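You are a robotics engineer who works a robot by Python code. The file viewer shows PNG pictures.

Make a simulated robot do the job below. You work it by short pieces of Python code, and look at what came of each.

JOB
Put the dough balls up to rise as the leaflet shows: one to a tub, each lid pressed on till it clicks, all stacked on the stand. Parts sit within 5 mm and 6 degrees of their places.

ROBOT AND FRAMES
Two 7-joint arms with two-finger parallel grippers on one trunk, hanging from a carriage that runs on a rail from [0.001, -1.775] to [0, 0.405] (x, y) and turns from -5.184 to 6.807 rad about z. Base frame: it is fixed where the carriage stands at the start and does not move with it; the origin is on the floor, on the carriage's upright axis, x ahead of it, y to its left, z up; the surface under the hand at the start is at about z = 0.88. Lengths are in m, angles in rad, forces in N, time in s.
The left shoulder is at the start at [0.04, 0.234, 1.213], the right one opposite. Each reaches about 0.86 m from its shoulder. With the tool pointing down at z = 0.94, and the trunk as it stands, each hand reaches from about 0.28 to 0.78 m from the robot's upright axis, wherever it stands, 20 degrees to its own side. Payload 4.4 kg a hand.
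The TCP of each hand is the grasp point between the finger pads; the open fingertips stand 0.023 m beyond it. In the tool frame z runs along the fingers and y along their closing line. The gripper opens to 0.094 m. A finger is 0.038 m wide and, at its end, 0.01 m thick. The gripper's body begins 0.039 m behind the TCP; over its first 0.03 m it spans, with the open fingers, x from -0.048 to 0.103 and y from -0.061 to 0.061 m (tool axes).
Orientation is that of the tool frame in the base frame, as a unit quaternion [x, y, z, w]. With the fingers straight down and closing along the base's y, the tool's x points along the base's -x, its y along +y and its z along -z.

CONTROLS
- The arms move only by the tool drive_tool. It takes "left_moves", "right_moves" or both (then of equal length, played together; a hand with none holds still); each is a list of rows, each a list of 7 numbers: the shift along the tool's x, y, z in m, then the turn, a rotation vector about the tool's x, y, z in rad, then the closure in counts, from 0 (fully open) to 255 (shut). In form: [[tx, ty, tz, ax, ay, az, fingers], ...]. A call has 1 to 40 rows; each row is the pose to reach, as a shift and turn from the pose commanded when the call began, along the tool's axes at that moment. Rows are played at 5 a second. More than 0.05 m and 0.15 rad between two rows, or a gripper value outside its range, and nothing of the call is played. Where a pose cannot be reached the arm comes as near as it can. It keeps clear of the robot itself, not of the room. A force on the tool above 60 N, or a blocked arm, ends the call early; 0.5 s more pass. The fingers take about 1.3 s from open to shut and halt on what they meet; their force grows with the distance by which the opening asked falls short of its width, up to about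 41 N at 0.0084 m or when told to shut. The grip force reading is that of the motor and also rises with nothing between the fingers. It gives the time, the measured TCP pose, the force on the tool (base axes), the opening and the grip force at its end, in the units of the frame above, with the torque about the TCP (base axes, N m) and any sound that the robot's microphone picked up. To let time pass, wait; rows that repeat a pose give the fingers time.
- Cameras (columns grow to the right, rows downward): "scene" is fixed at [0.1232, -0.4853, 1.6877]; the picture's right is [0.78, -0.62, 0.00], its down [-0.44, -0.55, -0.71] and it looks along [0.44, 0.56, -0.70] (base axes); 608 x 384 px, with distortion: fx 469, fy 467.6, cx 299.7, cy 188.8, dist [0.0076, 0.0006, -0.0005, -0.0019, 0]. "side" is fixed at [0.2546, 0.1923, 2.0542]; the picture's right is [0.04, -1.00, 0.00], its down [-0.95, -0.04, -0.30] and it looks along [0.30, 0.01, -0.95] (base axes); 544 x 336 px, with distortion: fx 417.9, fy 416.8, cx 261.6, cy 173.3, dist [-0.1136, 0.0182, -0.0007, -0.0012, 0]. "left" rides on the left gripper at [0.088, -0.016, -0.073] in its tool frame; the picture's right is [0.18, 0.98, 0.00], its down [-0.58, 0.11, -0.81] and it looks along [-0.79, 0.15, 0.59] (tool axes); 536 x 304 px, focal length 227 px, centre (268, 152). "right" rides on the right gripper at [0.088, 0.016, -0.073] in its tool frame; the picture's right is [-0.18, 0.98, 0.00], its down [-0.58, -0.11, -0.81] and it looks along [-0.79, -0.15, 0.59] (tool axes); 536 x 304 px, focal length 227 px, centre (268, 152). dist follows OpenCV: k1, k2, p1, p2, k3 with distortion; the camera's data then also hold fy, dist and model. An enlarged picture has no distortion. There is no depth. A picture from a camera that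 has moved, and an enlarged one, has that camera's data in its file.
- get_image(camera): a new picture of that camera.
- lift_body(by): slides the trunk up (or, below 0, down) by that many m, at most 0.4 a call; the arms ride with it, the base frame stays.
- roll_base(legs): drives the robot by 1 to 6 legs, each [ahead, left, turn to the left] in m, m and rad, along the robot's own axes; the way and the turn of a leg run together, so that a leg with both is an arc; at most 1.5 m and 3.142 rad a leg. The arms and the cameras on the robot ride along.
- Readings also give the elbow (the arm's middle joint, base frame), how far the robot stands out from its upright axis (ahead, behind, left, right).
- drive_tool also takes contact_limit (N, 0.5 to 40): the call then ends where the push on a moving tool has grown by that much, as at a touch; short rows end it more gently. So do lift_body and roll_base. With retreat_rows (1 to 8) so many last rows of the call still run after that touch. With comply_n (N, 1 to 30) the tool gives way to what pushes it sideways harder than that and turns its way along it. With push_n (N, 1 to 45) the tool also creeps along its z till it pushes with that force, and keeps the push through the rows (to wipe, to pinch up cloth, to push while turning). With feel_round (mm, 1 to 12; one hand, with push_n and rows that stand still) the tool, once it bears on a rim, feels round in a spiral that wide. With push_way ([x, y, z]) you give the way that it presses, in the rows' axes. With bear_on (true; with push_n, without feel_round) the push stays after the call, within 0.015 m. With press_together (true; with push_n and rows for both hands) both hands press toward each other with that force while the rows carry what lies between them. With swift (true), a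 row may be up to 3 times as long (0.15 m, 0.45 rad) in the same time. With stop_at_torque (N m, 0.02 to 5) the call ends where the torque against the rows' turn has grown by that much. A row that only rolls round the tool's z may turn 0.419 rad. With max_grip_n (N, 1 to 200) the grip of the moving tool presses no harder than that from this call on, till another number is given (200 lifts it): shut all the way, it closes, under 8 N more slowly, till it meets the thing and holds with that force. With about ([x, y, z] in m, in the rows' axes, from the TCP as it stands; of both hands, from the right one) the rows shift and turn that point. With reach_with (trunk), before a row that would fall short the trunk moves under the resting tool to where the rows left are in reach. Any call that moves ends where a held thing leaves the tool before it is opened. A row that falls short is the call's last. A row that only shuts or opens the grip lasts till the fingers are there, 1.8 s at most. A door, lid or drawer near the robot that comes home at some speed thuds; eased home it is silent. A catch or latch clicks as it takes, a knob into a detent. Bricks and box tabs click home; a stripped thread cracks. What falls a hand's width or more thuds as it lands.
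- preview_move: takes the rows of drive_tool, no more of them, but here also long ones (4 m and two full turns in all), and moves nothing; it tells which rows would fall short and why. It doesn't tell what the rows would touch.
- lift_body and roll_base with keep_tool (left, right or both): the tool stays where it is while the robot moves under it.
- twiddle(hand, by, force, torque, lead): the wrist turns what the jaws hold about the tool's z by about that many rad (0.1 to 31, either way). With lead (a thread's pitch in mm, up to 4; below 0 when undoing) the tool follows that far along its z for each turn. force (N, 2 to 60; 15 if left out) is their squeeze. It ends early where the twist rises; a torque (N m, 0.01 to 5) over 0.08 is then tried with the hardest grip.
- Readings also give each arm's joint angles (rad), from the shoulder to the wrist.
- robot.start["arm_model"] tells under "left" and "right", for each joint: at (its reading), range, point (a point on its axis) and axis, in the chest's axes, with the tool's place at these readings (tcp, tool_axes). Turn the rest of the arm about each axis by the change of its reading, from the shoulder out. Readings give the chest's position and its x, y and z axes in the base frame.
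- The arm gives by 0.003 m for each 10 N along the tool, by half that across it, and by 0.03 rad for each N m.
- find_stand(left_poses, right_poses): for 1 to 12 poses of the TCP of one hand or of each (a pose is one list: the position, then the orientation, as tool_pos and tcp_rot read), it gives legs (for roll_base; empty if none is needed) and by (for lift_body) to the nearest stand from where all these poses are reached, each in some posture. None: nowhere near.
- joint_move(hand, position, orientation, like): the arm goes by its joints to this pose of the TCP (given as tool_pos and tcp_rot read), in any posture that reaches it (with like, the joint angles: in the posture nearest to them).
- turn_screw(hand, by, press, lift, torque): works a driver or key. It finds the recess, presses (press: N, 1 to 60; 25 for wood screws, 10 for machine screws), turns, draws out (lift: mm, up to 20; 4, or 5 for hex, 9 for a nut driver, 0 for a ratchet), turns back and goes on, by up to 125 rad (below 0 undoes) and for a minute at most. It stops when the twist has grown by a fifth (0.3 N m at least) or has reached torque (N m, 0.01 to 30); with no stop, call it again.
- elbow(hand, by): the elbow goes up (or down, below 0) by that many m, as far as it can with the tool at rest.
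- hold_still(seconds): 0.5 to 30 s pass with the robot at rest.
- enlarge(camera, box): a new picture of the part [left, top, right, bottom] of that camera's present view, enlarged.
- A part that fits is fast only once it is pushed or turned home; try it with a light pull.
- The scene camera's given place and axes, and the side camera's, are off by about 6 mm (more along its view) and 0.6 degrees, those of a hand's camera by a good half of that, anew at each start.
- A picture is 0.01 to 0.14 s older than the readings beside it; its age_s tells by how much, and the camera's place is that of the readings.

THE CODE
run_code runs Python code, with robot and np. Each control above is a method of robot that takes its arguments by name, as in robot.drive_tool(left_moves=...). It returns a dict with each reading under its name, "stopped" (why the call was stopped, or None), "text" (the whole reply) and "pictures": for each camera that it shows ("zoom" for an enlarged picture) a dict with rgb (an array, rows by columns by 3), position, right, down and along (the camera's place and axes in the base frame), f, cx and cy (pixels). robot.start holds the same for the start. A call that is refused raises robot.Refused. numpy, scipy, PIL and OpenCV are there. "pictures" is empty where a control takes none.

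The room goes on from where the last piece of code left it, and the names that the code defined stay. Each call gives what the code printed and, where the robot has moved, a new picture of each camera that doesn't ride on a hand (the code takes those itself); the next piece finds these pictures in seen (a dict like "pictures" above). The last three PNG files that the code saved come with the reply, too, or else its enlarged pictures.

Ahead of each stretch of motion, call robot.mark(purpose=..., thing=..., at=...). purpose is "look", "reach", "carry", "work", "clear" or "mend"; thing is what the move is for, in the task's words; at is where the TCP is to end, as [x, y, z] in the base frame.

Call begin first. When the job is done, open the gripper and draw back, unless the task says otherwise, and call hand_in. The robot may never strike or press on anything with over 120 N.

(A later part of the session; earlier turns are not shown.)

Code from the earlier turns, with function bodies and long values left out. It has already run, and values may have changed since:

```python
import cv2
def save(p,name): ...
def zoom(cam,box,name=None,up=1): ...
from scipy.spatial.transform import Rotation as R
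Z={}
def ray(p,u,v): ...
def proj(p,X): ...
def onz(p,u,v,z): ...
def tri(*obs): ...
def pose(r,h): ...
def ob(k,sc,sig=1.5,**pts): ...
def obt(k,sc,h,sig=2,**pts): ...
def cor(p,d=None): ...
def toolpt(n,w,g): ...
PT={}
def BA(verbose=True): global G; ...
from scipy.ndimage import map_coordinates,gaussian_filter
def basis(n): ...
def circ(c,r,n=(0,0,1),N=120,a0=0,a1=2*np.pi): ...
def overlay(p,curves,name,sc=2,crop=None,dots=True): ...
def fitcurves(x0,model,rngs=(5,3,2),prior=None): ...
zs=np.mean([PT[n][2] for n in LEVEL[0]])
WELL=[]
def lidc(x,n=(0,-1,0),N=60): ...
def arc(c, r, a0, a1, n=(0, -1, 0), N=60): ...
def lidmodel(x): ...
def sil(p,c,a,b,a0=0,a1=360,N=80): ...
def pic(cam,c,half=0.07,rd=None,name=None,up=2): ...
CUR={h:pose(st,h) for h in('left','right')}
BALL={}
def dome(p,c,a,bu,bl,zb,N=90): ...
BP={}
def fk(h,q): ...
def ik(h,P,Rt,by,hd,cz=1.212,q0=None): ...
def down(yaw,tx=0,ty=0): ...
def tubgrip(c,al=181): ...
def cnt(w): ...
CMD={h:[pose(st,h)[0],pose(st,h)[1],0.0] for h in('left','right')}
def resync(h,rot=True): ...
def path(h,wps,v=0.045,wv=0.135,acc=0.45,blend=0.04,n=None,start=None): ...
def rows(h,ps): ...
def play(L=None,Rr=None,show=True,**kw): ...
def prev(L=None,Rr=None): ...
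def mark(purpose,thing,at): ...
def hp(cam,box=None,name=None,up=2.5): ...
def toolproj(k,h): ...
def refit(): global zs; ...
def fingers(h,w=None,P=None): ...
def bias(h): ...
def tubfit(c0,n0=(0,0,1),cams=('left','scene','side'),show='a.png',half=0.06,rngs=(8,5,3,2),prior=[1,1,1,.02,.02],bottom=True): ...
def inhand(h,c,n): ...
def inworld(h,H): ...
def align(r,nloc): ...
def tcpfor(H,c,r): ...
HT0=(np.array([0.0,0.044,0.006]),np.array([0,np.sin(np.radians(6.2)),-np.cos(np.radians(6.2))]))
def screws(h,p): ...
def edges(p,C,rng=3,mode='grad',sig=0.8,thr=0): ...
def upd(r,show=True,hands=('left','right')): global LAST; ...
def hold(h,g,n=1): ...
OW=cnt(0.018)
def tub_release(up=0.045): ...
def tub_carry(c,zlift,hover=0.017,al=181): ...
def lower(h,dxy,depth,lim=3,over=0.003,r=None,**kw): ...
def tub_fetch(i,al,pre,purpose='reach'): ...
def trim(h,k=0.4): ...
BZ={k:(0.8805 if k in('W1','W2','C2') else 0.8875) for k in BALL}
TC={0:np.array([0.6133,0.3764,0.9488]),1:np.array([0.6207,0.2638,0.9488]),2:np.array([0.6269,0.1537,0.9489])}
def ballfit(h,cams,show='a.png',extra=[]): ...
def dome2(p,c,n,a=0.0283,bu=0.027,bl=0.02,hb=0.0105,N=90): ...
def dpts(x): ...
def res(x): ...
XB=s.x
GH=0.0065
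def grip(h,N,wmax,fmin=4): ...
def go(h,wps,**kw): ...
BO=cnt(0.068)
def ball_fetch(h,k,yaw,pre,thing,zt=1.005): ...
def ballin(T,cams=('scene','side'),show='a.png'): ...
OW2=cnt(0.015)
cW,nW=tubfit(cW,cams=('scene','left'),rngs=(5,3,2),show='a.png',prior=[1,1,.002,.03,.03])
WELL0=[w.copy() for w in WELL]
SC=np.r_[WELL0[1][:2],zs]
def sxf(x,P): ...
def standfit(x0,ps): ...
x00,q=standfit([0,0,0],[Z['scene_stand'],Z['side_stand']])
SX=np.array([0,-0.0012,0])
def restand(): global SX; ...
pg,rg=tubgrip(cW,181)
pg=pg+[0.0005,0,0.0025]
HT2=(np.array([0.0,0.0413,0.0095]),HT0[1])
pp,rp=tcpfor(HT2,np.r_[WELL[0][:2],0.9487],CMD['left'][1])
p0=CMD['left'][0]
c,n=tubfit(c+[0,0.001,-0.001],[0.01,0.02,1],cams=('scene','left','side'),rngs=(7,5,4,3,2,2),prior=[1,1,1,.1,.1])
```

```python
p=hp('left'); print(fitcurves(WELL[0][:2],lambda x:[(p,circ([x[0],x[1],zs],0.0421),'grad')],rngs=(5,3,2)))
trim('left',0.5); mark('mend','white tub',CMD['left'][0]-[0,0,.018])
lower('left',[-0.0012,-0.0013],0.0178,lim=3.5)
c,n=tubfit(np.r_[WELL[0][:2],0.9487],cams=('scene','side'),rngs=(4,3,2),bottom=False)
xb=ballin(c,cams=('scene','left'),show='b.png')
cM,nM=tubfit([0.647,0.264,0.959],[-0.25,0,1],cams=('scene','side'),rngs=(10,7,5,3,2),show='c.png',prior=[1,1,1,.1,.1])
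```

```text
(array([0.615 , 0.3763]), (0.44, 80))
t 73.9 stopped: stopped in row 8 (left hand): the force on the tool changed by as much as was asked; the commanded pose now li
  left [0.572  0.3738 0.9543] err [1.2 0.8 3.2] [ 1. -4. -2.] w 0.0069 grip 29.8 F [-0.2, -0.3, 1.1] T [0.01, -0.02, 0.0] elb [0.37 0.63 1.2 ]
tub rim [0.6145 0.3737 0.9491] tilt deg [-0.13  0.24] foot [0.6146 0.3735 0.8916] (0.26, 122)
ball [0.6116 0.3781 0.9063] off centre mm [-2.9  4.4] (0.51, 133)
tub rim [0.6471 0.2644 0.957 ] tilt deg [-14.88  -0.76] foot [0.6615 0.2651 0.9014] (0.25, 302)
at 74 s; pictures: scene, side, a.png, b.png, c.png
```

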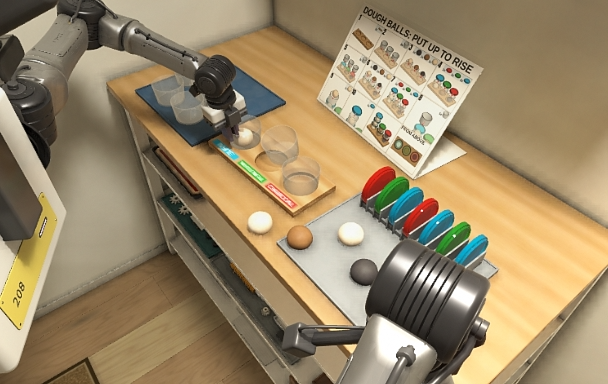

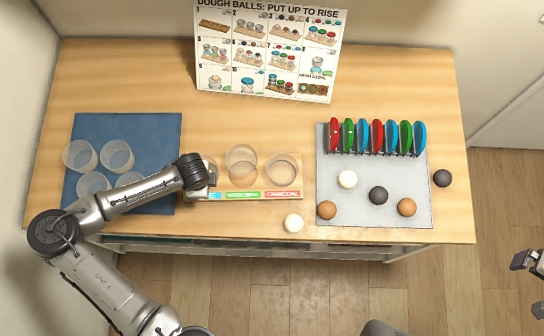

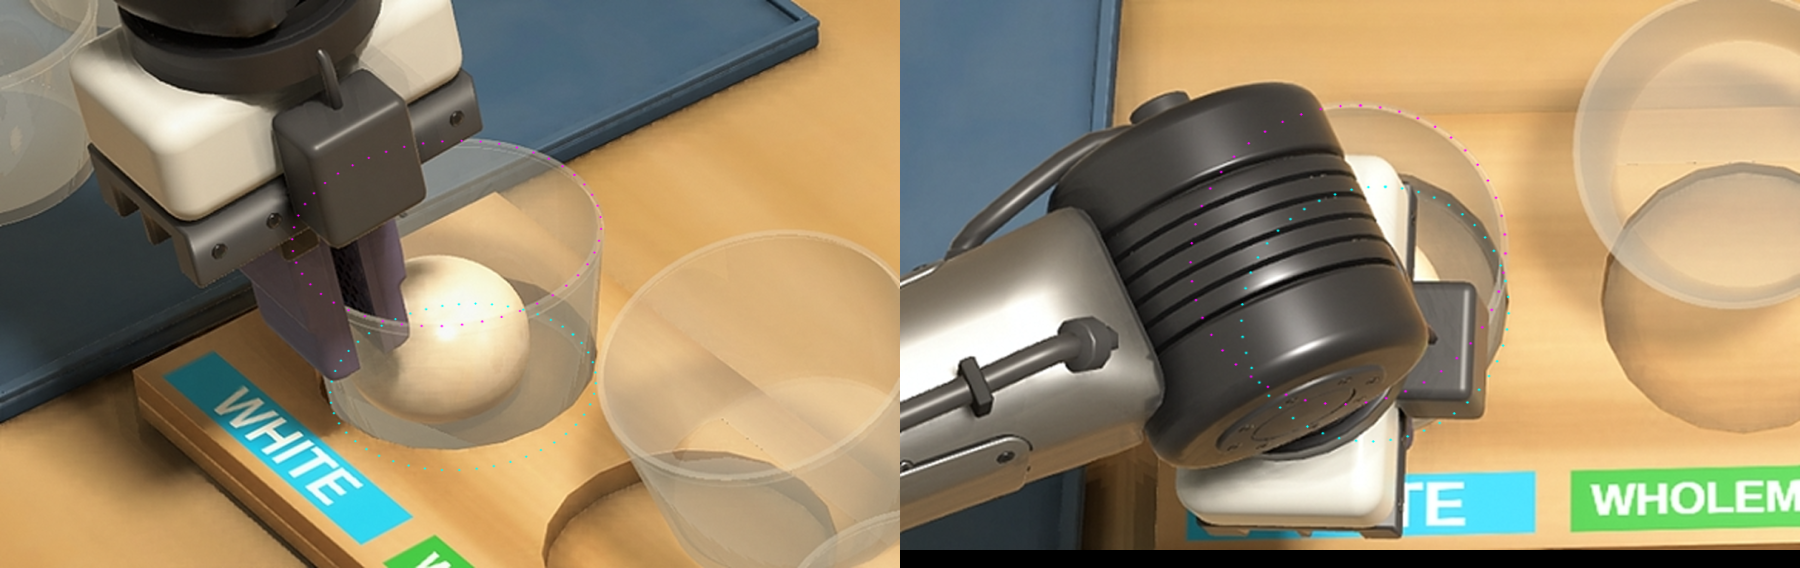

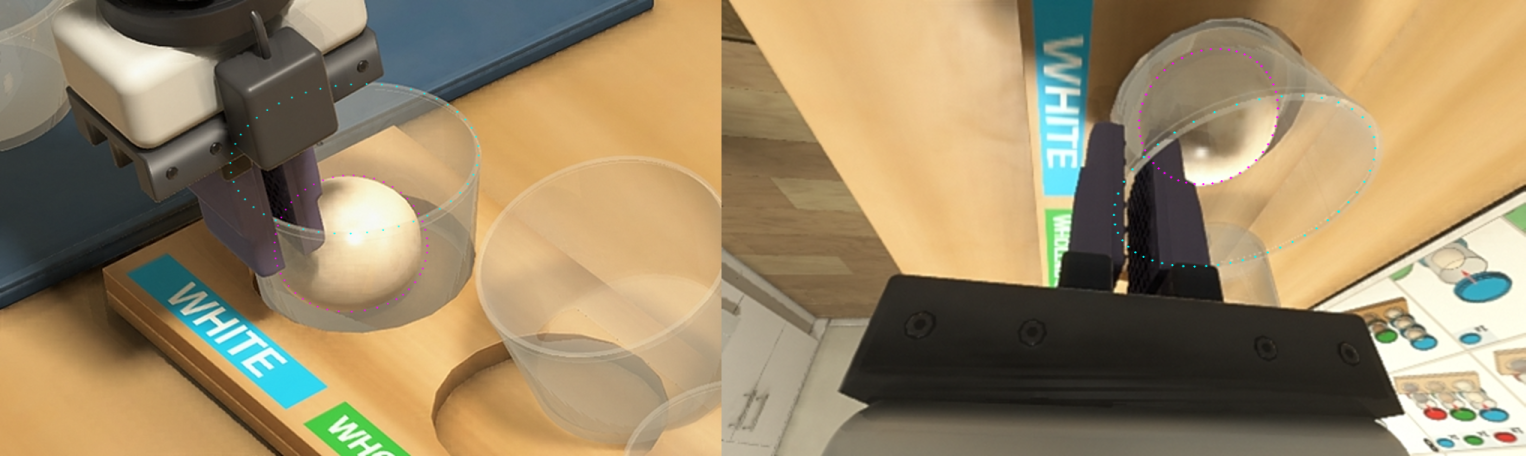

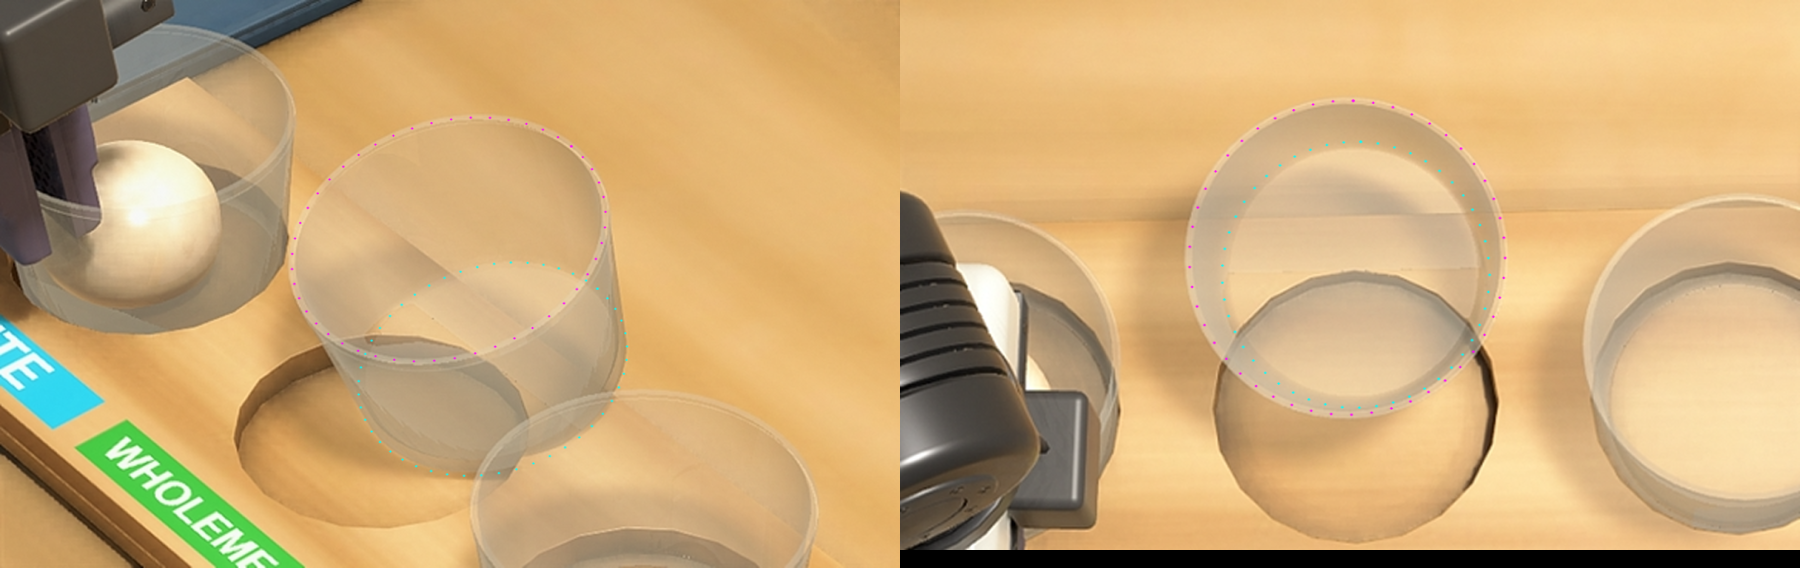

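```python
TC[0]=c.copy(); TC[0][2]=0.9488
p0,r0,_=CMD['left']; p1=p0-r0.apply([0,0,0.028]); mark('clear','white tub',p1); play(hold('left',OW2),max_grip_n=200)
pg=np.r_[TC[0][:2],0.9265+0.023]; rg=down(38); mark('mend','white dough ball',pg)
go('left',[(p1,None,None,0.02),(pg+[0,0,0.036],rg,cnt(0.048),0.03),(pg+[0,0,0.027],rg,None,0.02)],blend=0.008)
c,n=tubfit(TC[0],cams=('scene','side'),rngs=(4,3,2),bottom=False,show=None)
c1,n1=tubfit(TC[0],cams=('left',),rngs=(4,3,2),bottom=False,show=None,prior=[1,1,1,.002,.002])
xb=ballin(c,cams=('scene','left'),show='b.png')
```

```text
t 74.5 stopped: -
  left [0.572  0.3738 0.9543] err [1.2 0.8 1. ] [ 1. -4. -2.] w 0.0147 grip 0.0 F [0.5, 0.9, -0.5] T [0.02, -0.01, 0.02] elb [0.37 0.63 1.2 ]
t 77.9 stopped: -
  left [0.6139 0.374  0.9777] err [-0.6  0.3  1.2] [-2. -5.  1.] w 0.0485 grip 0.0 F [0.6, -0.2, 1.2] T [0.01, 0.01, 0.01] elb [0.4  0.61 1.2 ]
tub rim [0.6137 0.374  0.949 ] tilt deg [0.07 0.05] foot [0.6136 0.3739 0.8915] (0.27, 152)
tub rim [0.6144 0.3752 0.9493] tilt deg [0.01 0.02] foot [0.6144 0.3752 0.8918] (0.28, 80)
ball [0.6131 0.3766 0.9095] off centre mm [-0.6  2.6] (0.69, 100)
at 78 s; pictures: scene, side, b.png
```

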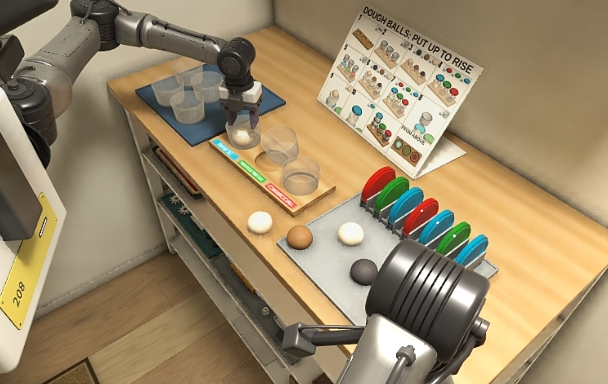

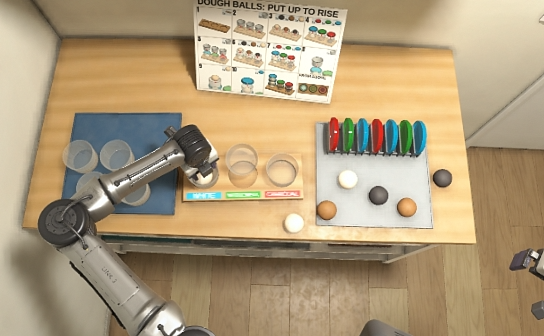

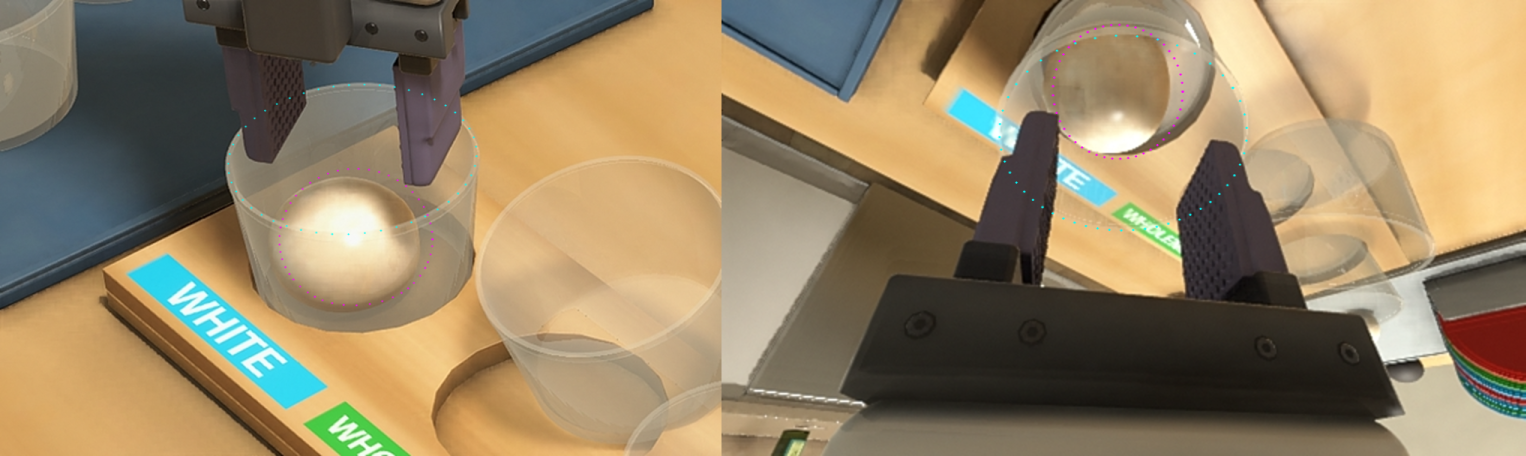

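```python
def ballin(T,cams=('scene','side'),show='a.png',inits=None):
    c0=np.array(T)-[0,0,0.0432]; ps=[hp(c) if c in('left','right') else pic(c,c0+[0,0,.01],0.055) for c in cams]
    # coarse search on edge strength, then a fine fit
    base=[dome2(P,c0,[0,0,1],*XB[5:9])-c0 for P in ps]; GM=[]
    for P in ps:
        im=np.dstack([gaussian_filter(P['rgb'][:,:,i].astype(float),1.0) for i in range(3)]); GM.append((np.gradient(im,axis=1),np.gradient(im,axis=0)))
    best=[]
    for dx in np.arange(-.011,.0111,.0005):
        for dy in np.arange(-.011,.0111,.0005):
            s=0
            for P,B,(gx,gy) in zip(ps,base,GM):
                if 'q' not in P: P['q']=cor(P)
                uv=proj(P['q'],B+c0+[dx,dy,0]); t=np.gradient(uv,axis=0); t/=np.linalg.norm(t,axis=1)[:,None]+1e-9; H,W=gx.shape[:2]; i=np.clip(uv[:,1].astype(int),0,H-1); j=np.clip(uv[:,0].astype(int),0,W-1)
                s+=np.sqrt(np.linalg.norm(gx[i,j]*t[:,1:2]-gy[i,j]*t[:,0:1],axis=1)).mean()
            best.append((s,dx,dy))
    _,dx,dy=max(best)
    x,q=fitcurves(c0+[dx,dy,0],lambda x:[(P,dome2(P,x,[0,0,1],*XB[5:9]),'grad') for P in ps],rngs=(3,2),prior=[1,1,.0003])
    ims=[overlay(P,[dome2(P,x,[0,0,1],*XB[5:9],N=50),circ(T,.045,N=50)],None,2) for P in ps]; H=min(i.shape[0] for i in ims)
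    if show: save(cv2.resize(np.hstack([cv2.resize(i,(int(i.shape[1]*H/i.shape[0]),H)) for i in ims]),None,fx=.75,fy=.75,interpolation=cv2.INTER_AREA),show)
    print('ball',x,'off centre mm',((x-T)[:2]*1000).round(1),q); return x
TC[0]=np.array([0.6137,0.374,0.9488])
xb=ballin(TC[0],cams=('scene','left'),show='a.png')
d=(xb-TC[0])[:2]; u=d/np.linalg.norm(d); print(np.degrees(np.arctan2(u[1],u[0])))
trim('left',0.5)
go('left',[(np.r_[TC[0][:2]+0.0007*u,0.9267+0.023],None,None,0.01)],contact_limit=3)
z=hp('left',None,'b.png',2)
```

```text
ball [0.6097 0.3796 0.9058] off centre mm [-4.   5.6] (0.46, 154)
125.27818694098181
t 79.7 stopped: -
  left [0.6144 0.3741 0.9501] err [ 1.1 -0.5  0.4] [-1. -4.  1.] w 0.0485 grip 0.5 F [-0.3, 0.4, 1.8] T [0.0, 0.02, 0.04] elb [0.4  0.61 1.19]
at 80 s; pictures: scene, side, a.png, b.png
```

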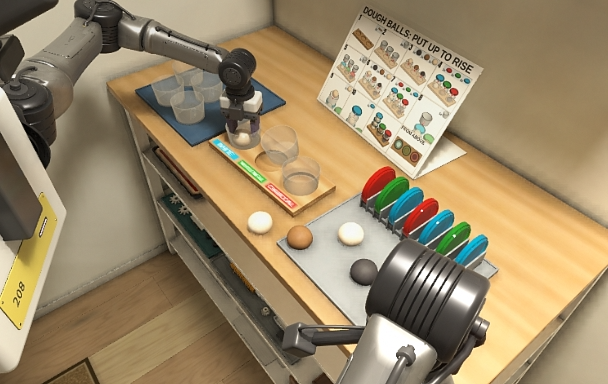

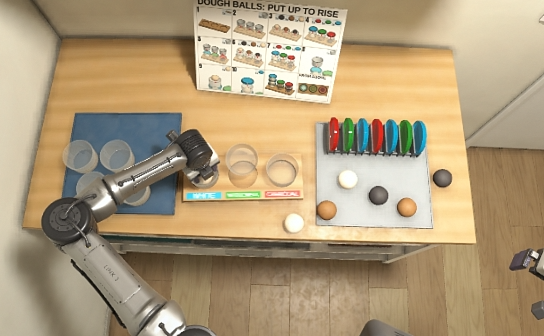

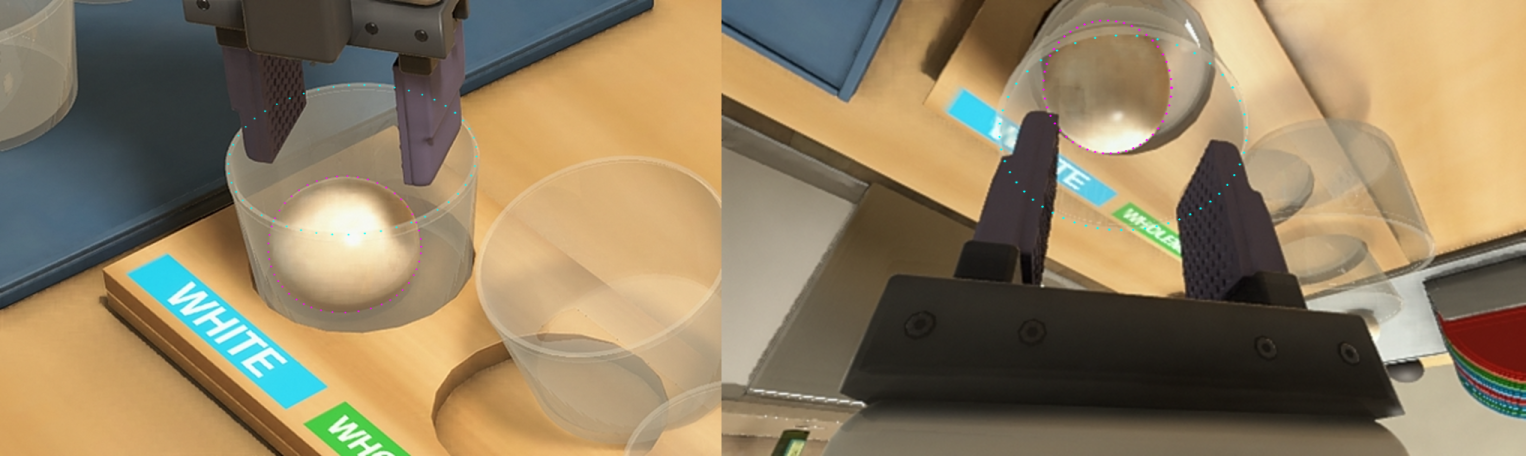

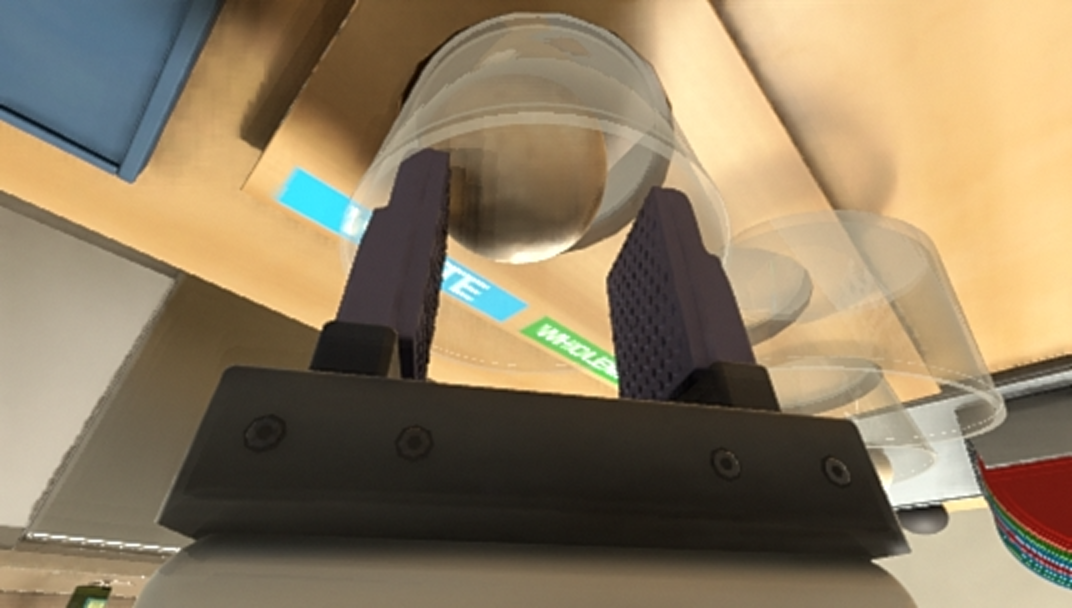

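```python
p0,r0,_=CMD['left']; mark('mend','white dough ball',p0)
play([(p0,r0,cnt(w)) for w in(0.045,0.0415,0.038,0.035)])
c,n=tubfit(TC[0],cams=('scene','side'),rngs=(4,3,2),bottom=False,show=None)
xb=ballin(c,cams=('scene','left'),show='a.png')
```

```text
t 80.9 stopped: -
  left [0.6143 0.3743 0.95  ] err [ 1.  -0.3  0.3] [-1. -4.  1.] w 0.0356 grip 0.0 F [-0.3, -0.3, 0.0] T [0.0, -0.01, 0.01] elb [0.4  0.61 1.19]
tub rim [0.614  0.3733 0.9489] tilt deg [0.2  0.24] foot [0.6138 0.3731 0.8914] (0.3, 150)
ball [0.6111 0.3758 0.9069] off centre mm [-2.8  2.5] (0.62, 146)
at 81 s; pictures: scene, side, a.png
```

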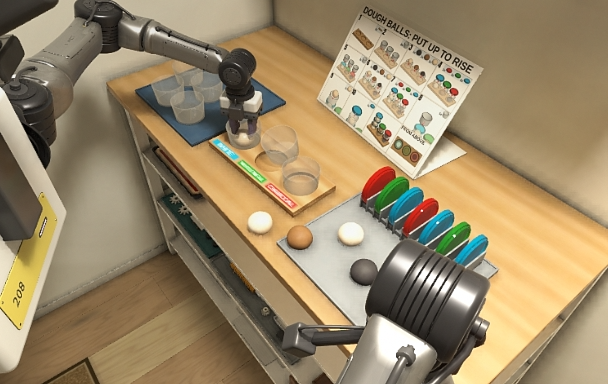

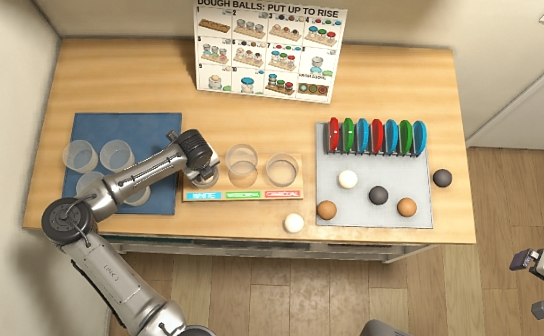

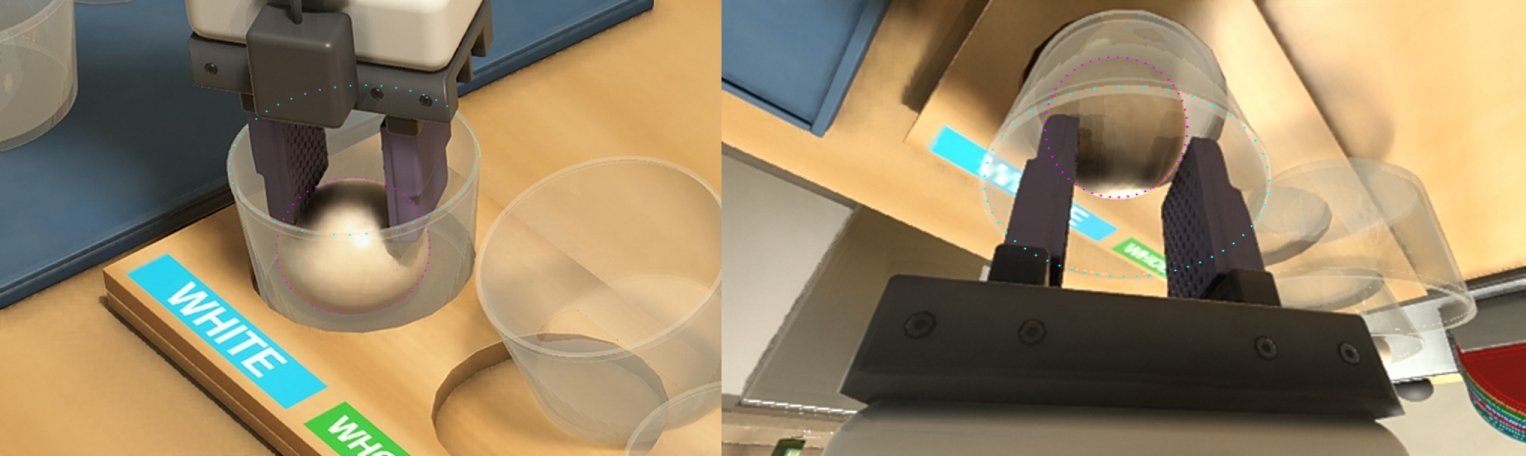

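```python
p0,r0,_=CMD['left']
play([(p0,r0,cnt(0.031))]*2,show=False)
mark('clear','white dough ball',p0+[0,0,.04])
HT1=(np.array([0.0,0.0420,0.003]),HT0[1])
a=np.cross([0,0,1],nM); rg=R.from_rotvec(a/np.linalg.norm(a)*np.arcsin(np.linalg.norm(a)))*down(91,-6.2); pg=cM-rg.apply(HT1[0]); back=-rg.apply([0,0,1])
go('left',[(p0+[0,0,0.045],None,None,0.02),(pg+back*0.065+[0,0,.005],rg,OW),(pg+back*0.032,rg,OW,0.02)],blend=0.012)
c,n=tubfit(TC[0],cams=('scene','side'),rngs=(4,3,2),bottom=False,show=None); TC[0]=c
xb=ballin(c,cams=('scene','side'),show='a.png')
z=hp('left'); overlay(z,[circ(cM,.045,nM),fingers('left')],'b.png',2);
```

```text
t 84.7 stopped: -
  left [0.5964 0.2637 0.9761] err [1.  0.4 1.2] [ 2. -3. -2.] w 0.018 grip 0.0 F [0.4, -0.4, -0.2] T [-0.03, -0.02, -0.01] elb [0.44 0.56 1.18]
tub rim [0.6142 0.3735 0.9492] tilt deg [-0.37  0.15] foot [0.6146 0.3734 0.8917] (0.19, 111)
ball [0.613  0.3749 0.9061] off centre mm [-1.2  1.4] (0.61, 110)
at 85 s; pictures: scene, side, a.png, b.png
```

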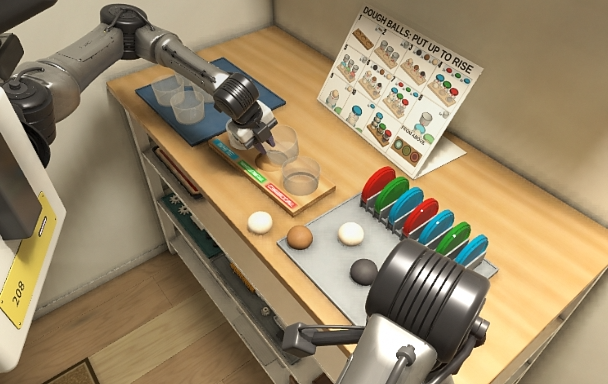

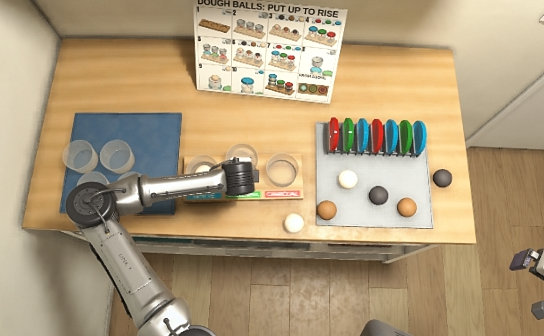

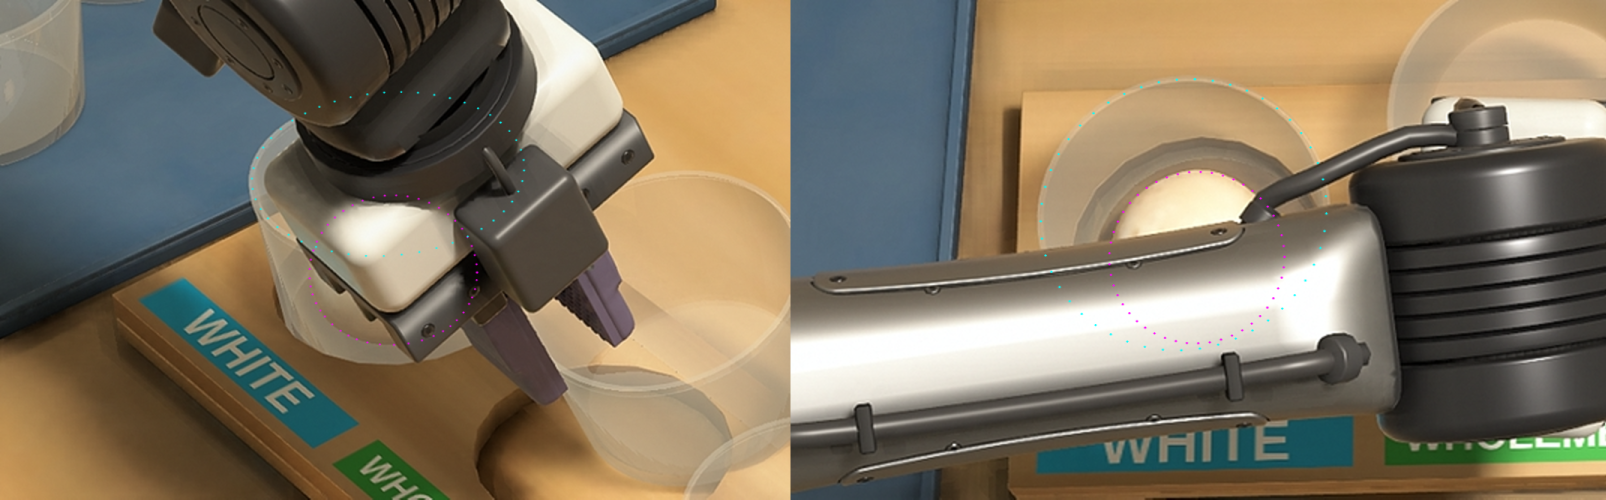

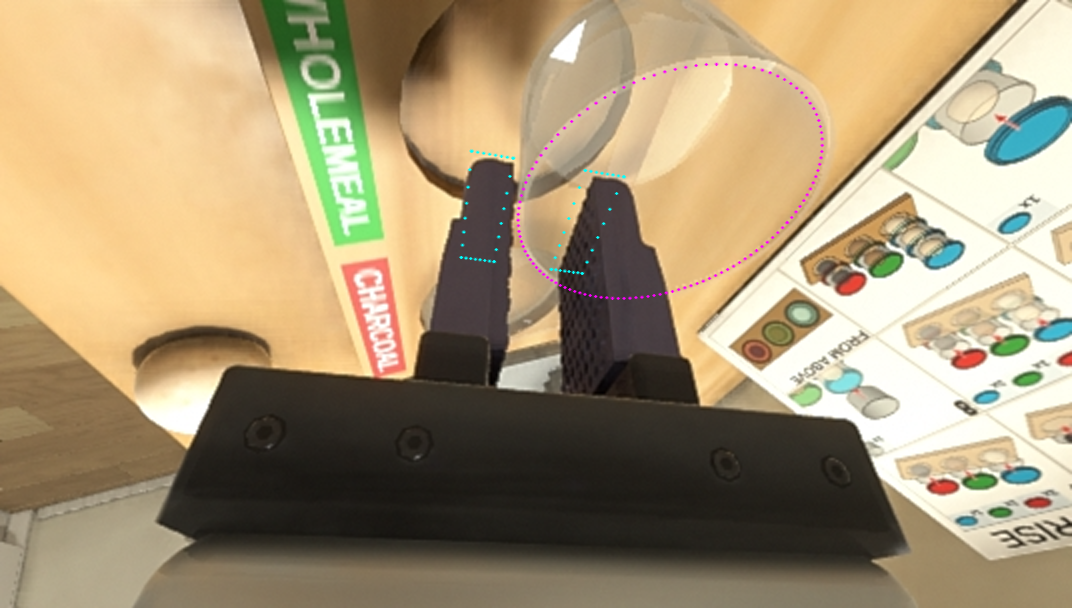

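```python
trim('left',0.6); mark('mend','middle tub',pg)
go('left',[(pg,rg,OW,0.015)]); grip('left',15,0.01)
assert 0.005<CUR['left'][2]<0.01
pp,rp=tcpfor(HT1,np.r_[WELL[1][:2],0.9487],down(91,-6.2)); p0=CMD['left'][0]
go('left',[(p0+[-0.004,0,.024],None,None,0.015),(pp+[0,0,.024],rp,None,0.02),(pp+[0,0,.016],rp,None,0.015)],blend=0.008)
def tubheld(H=HT1):
    c,n=tubfit(*inworld('left',H),cams=('left',),rngs=(8,6,4,2,2),show=None); Hh=inhand('left',c,n); print('  in hand',Hh)
    c2,n2=tubfit(c,n,cams=('scene','side'),rngs=(5,3,2,2),prior=[.002,.002,.001,.005,.005]); return c,n,c2,n2
c,n,c2,n2=tubheld(); print(WELL[1])
```

```text
t 86.0 stopped: -
  left [0.6066 0.2629 0.945 ] err [-0.1 -0.8  0.1] [ 2. -3. -2.] w 0.018 grip 0.1 F [0.0, 0.0, 1.1] T [-0.02, -0.04, -0.04] elb [0.44 0.56 1.17]
grip 87.4 0.0071 30.3 0 [0.5, -0.3, 0.5]
t 89.1 stopped: -
  left [0.5787 0.2616 0.9621] err [ 0.2 -0.7 -1. ] [ 2. -5.  1.] w 0.0066 grip 29.8 F [-0.2, -0.6, 0.6] T [-0.01, 0.04, -0.01] elb [0.44 0.56 1.18]
tub rim [0.6218 0.2621 0.9648] tilt deg [-0.47  0.07] foot [0.6223 0.262  0.9073] (0.25, 143)
  in hand (array([-0.0003,  0.0431,  0.0022]), array([ 0.0031,  0.105 , -0.9945]))
tub rim [0.6207 0.2616 0.9652] tilt deg [-0.68 -1.33] foot [0.6214 0.2629 0.9078] (0.26, 202)
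[0.6206 0.263  0.0421]
at 89 s; pictures: scene, side, a.png
```

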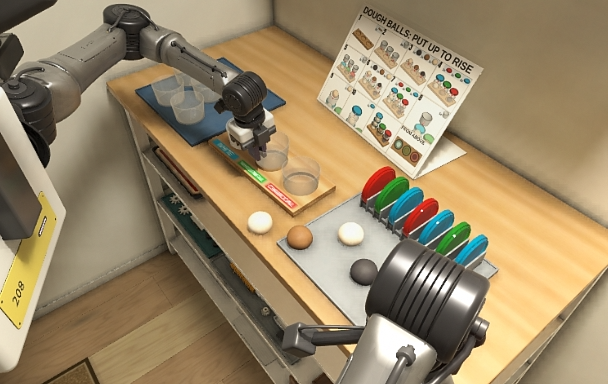

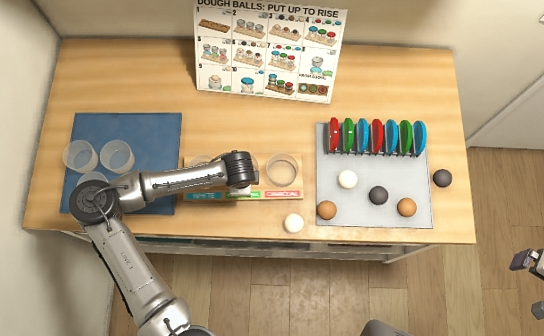

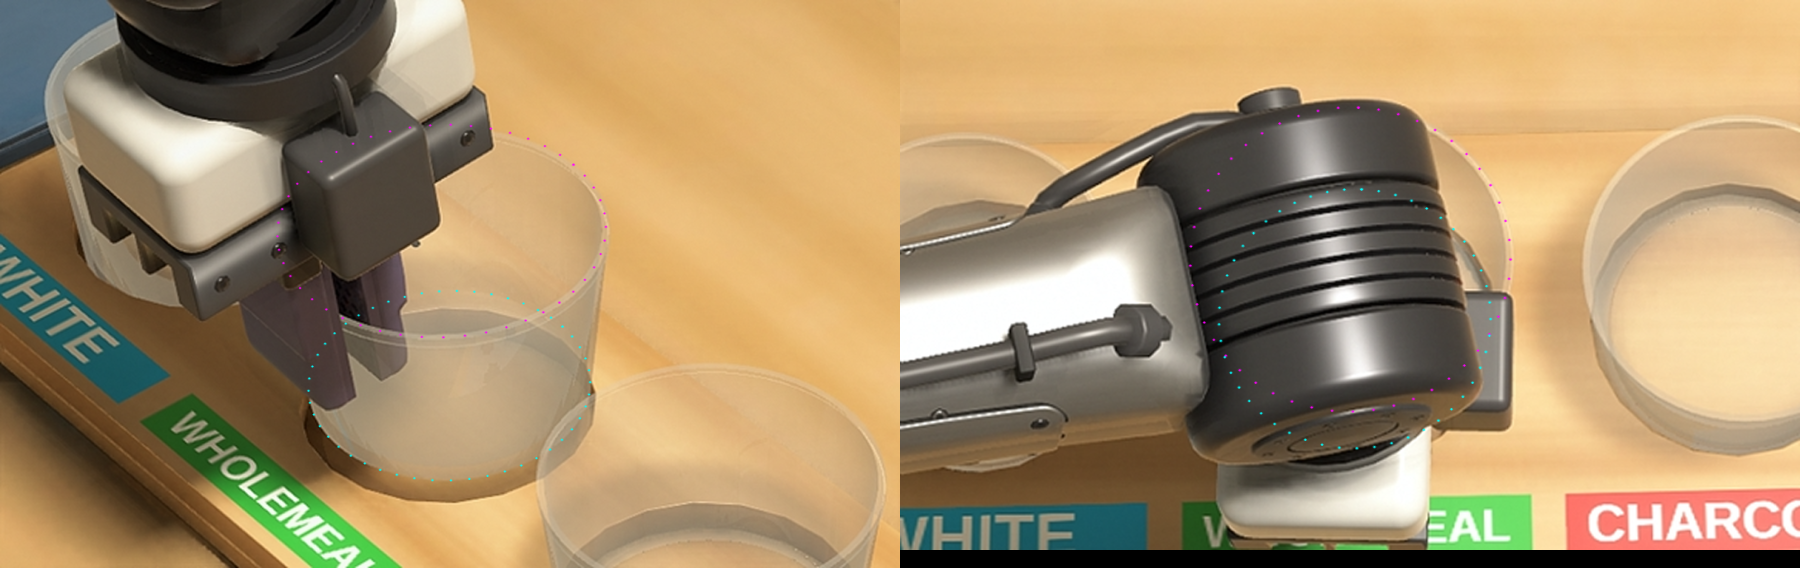

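```python
trim('left'); mark('mend','middle tub',CMD['left'][0]-[0,0,.016])
lower('left',[-0.001,0.0005],0.0162,lim=3.5)
c,n=tubfit(np.r_[WELL[1][:2],0.9487],cams=('scene','side'),rngs=(4,2,2),bottom=False,show=None)
assert c[2]<0.9505
p1=tub_release(0.04); play(path('left',[(p1,None,None,0.025)])[:0] or hold('left',OW),show=False) if False else None
robot.drive_tool if False else None
pg=np.r_[BALL['B1'][:2],BZ['B1']+GH+0.023]; rg=down(91); mark('reach','wholemeal dough ball',pg)
go('left',[(p1,None,None,0.025),(np.r_[0.53,0.06,1.0],rg,BO),(pg+[0,0,0.035],rg,BO,0.03),(pg,rg,BO,0.015)],blend=0.02,max_grip_n=200)
z=hp('left'); x=BALL['B1']; overlay(z,[dome2(z,x[:3],[0,0,1],*XB[5:9]),fingers('left')],'b.png',2)
for i in(1,2): TC[i],n=tubfit(np.r_[WELL[i][:2],0.9487],cams=('scene','side'),rngs=(4,2,2),bottom=False,show='a.png' if i==1 else None)
```

```text
t 91.1 stopped: stopped in row 7 (left hand): the force on the tool changed by as much as was asked; the commanded pose now li
  left [0.5776 0.2622 0.9468] err [-0.  -0.3  3.3] [-1. -5.  1.] w 0.0066 grip 29.6 F [-1.1, -0.4, 0.9] T [-0.02, 0.01, -0.01] elb [0.44 0.56 1.17]
tub rim [0.6194 0.2618 0.9496] tilt deg [-0.26 -0.27] foot [0.6196 0.2621 0.8921] (0.21, 118)
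t 94.7 stopped: -
  left [0.5242 0.0212 0.9171] err [1.4 0.5 0.1] [ 0. -6. -0.] w 0.0681 grip 0.0 F [-0.2, 0.7, 0.1] T [0.0, 0.02, 0.0] elb [0.52 0.35 1.12]
tub rim [0.6201 0.262  0.9491] tilt deg [-0.17 -0.07] foot [0.6202 0.2621 0.8916] (0.21, 106)
tub rim [0.6273 0.1502 0.9505] tilt deg [ 0.63 -0.73] foot [0.6266 0.1509 0.893 ] (0.21, 107)
at 95 s; pictures: scene, side, b.png, a.png
```

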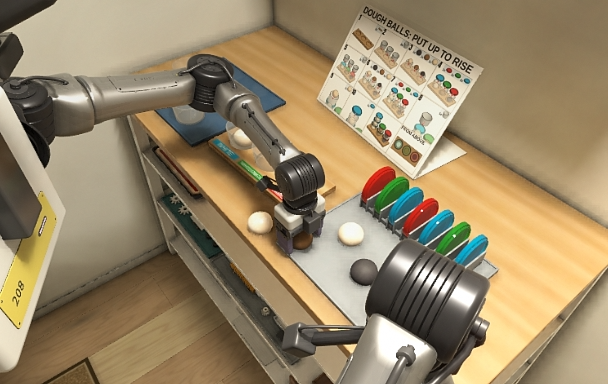

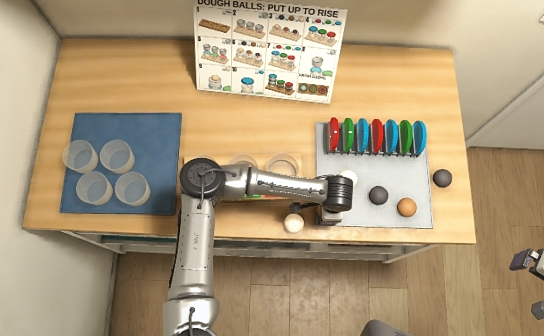

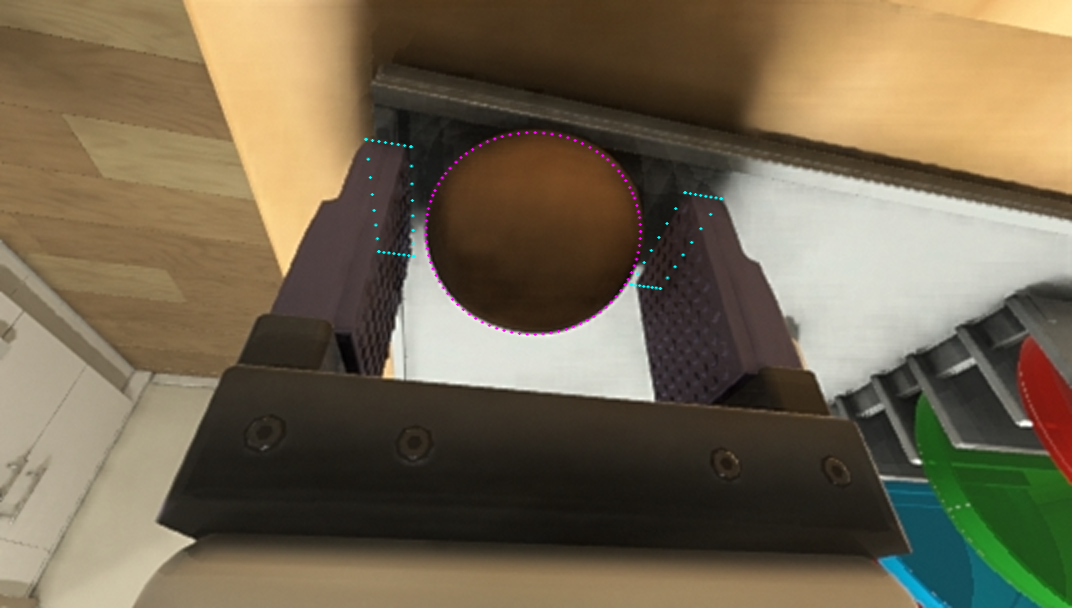

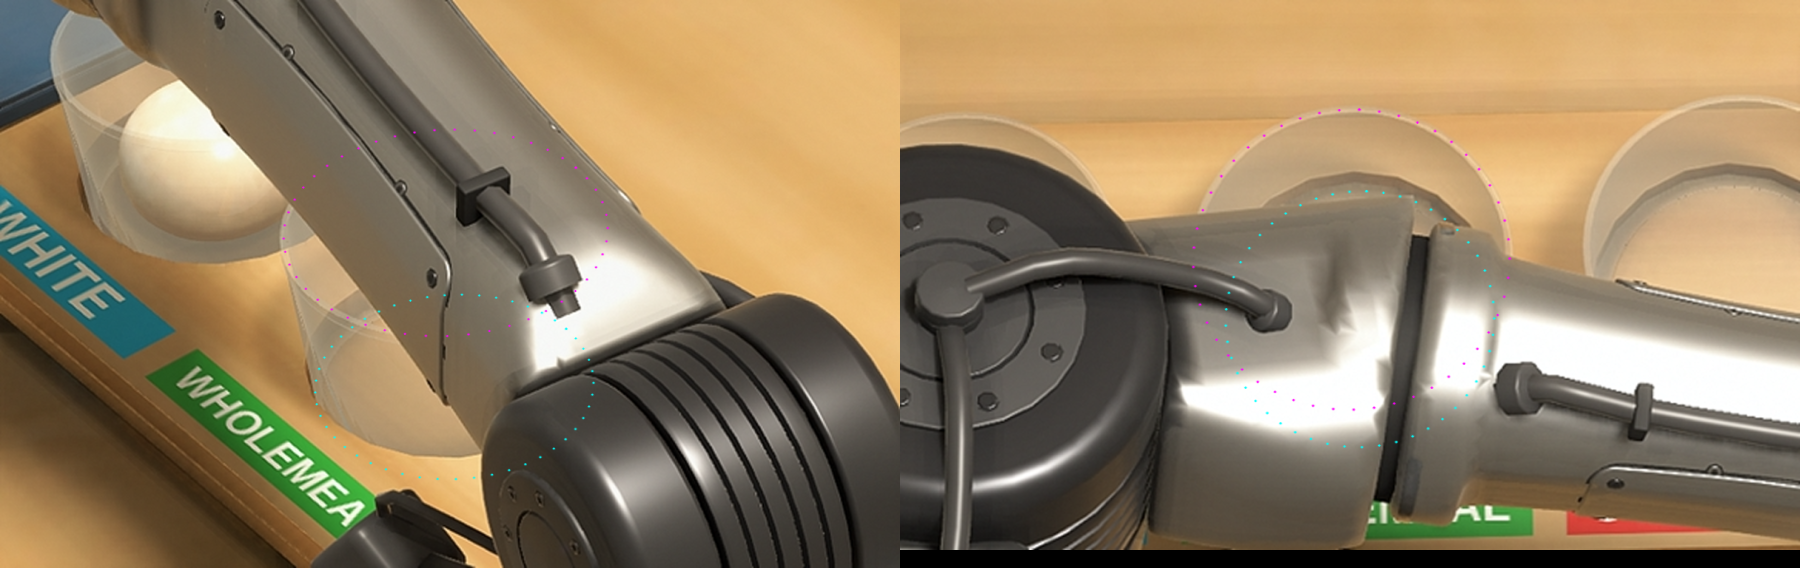

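```python
def ballheld(h,T,show='a.png'):
    t,r,w=CUR[h]; c0=t+r.apply([0,0,0.023+GH-0.0114]); P=hp(h)
    x,q=fitcurves(c0,lambda x:[(P,dome2(P,x,[0,0,1],*XB[5:9]),'grad')],rngs=(6,4,2),prior=[1,1,.0004])
    y,q2=fitcurves(T,lambda y:[(P,circ(y,.045),'ridge')],rngs=(5,3,2),prior=[1,1,.0005])
    S=pic('scene',c0,0.055); ims=[overlay(P,[dome2(P,x,[0,0,1],*XB[5:9],N=50),circ(y,.045,N=60)],None,2),overlay(S,[dome2(S,x,[0,0,1],*XB[5:9],N=50),circ(T,.045,N=60),fingers(h)],None,2)]; H=ims[0].shape[0]
    save(cv2.resize(np.hstack([cv2.resize(i,(int(i.shape[1]*H/i.shape[0]),H)) for i in ims]),None,fx=.75,fy=.75,interpolation=cv2.INTER_AREA),show)
    print('ball in hand',r.inv().apply(x-t),q,'tub seen off by',((y-T)*1000).round(1),q2,'ball-tub mm',((x-y)*1000).round(1)); return x,y
def ball_carry(h,T,thing,rot=None,zmin=0,via=[]):
    p0=CMD[h][0]; ph=np.r_[T[:2],T[2]+0.023+0.003]; zt=max(ph[2]+0.028,zmin); mark('carry',thing,ph)
    return go(h,[(np.r_[p0[:2],min(zt,p0[2]+0.11)],None,None,0.03)]+via+[(np.r_[T[:2],zt],rot,None,0.04),(ph,None,None,0.015)],blend=0.02)
trim('left',0.5); grip('left',15,0.058)
assert 0.052<CUR['left'][2]<0.058
TC[1]=np.array([0.6200,0.2620,0.9488])
ball_carry('left',TC[1],'wholemeal dough ball')
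x,y=ballheld('left',TC[1])
```

```text
grip 96.8 0.0532 12.7 0 [-0.4, -0.3, 0.2]
t 98.9 stopped: stopped in row 9 (left hand): the held thing left the tool; the commanded pose is now the measured one
  left [0.5698 0.1307 1.0045] err [ -50.2 -131.3   29.7] [-8. -6.  5.] w 0.0357 grip 0.1 F [0.0, -1.5, 0.2] T [0.04, -0.01, 0.0] elb [0.5  0.45 1.17]
ball in hand [-0.0025  0.0002  0.0182] (0.67, 45) tub seen off by [0. 0. 0.] (0.0, 3) ball-tub mm [ -49.8 -134.    37.5]
at 101 s; pictures: scene, side, a.png
```

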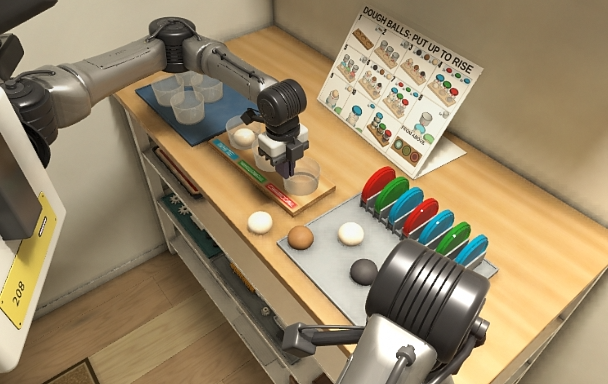

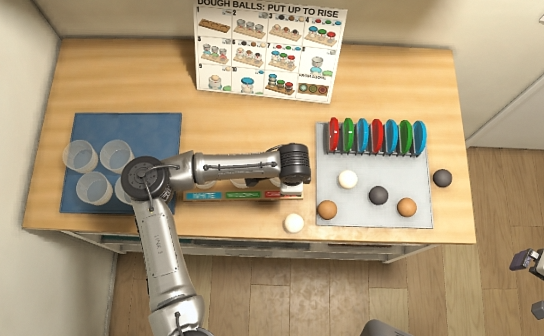

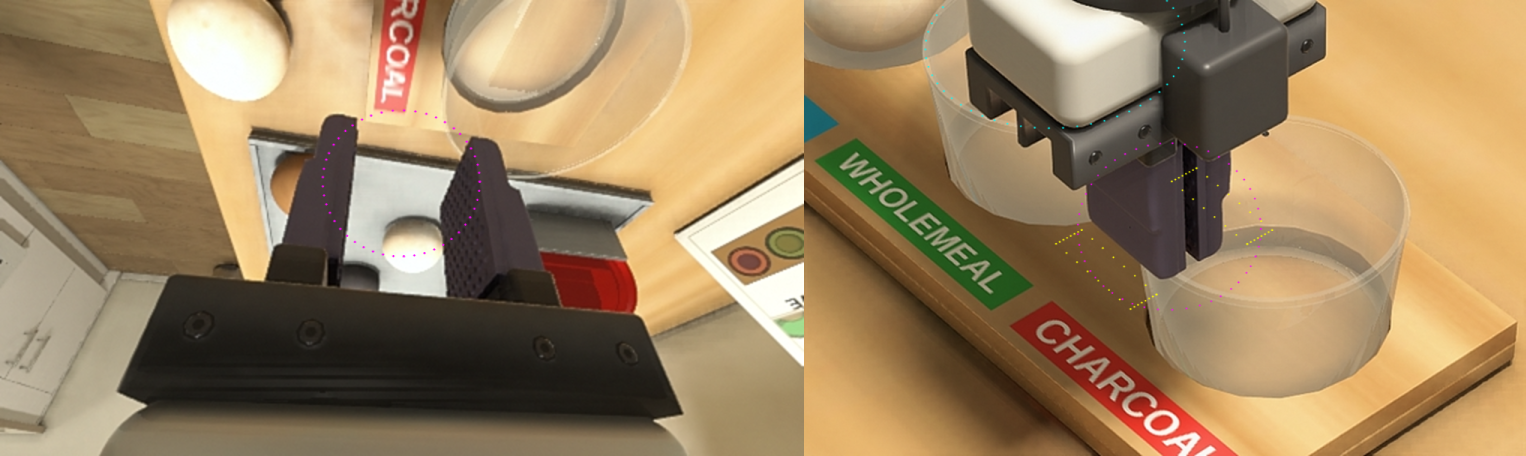

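```python
r=robot.get_image(camera='left')
x0=BALL['B1']; ps=[pic('side',x0[:3],0.04),pic('scene',x0[:3],0.04)]
x,q=fitcurves(np.r_[x0[:3],XB[5:9]],lambda x:[(P,dome2(P,x[:3],[0,0,1],*x[3:7]),'grad') for P in ps],rngs=(8,5,3,2),prior=[1,1,.002,.001,.002,.002,.001]); print(x0,x,q)
save(np.hstack([overlay(P,[dome2(P,x[:3],[0,0,1],*x[3:7],N=50)],None,2)[100:600,300:900] for P in ps]),'a.png')
B0=BP['B1']; save(np.hstack([overlay(P,[dome2(P,x[:3],[0,0,1],*x[3:7],N=50)],None,2)[100:600,300:900] for P in B0]),'b.png')
print('tray rim',PT['yNL'],PT['yNR'],'rack foot',tri((cor(Z['side_lidA']),322/3,887/3),(cor(Z['scene_lidA']),320/2.5,692/2.5)))
```

```text
[0.5228 0.0207 0.8979 0.0282 0.0276 0.014 ] [0.5239 0.0191 0.8984 0.0281 0.0267 0.0307 0.0116] (0.4, 171)
tray rim [0.4806 0.0495 0.8892] [ 0.4812 -0.2901  0.8893] rack foot (array([0.6967, 0.0152, 0.8873]), [0.0002, 0.0002])
at 101 s; pictures: a.png, b.png
```

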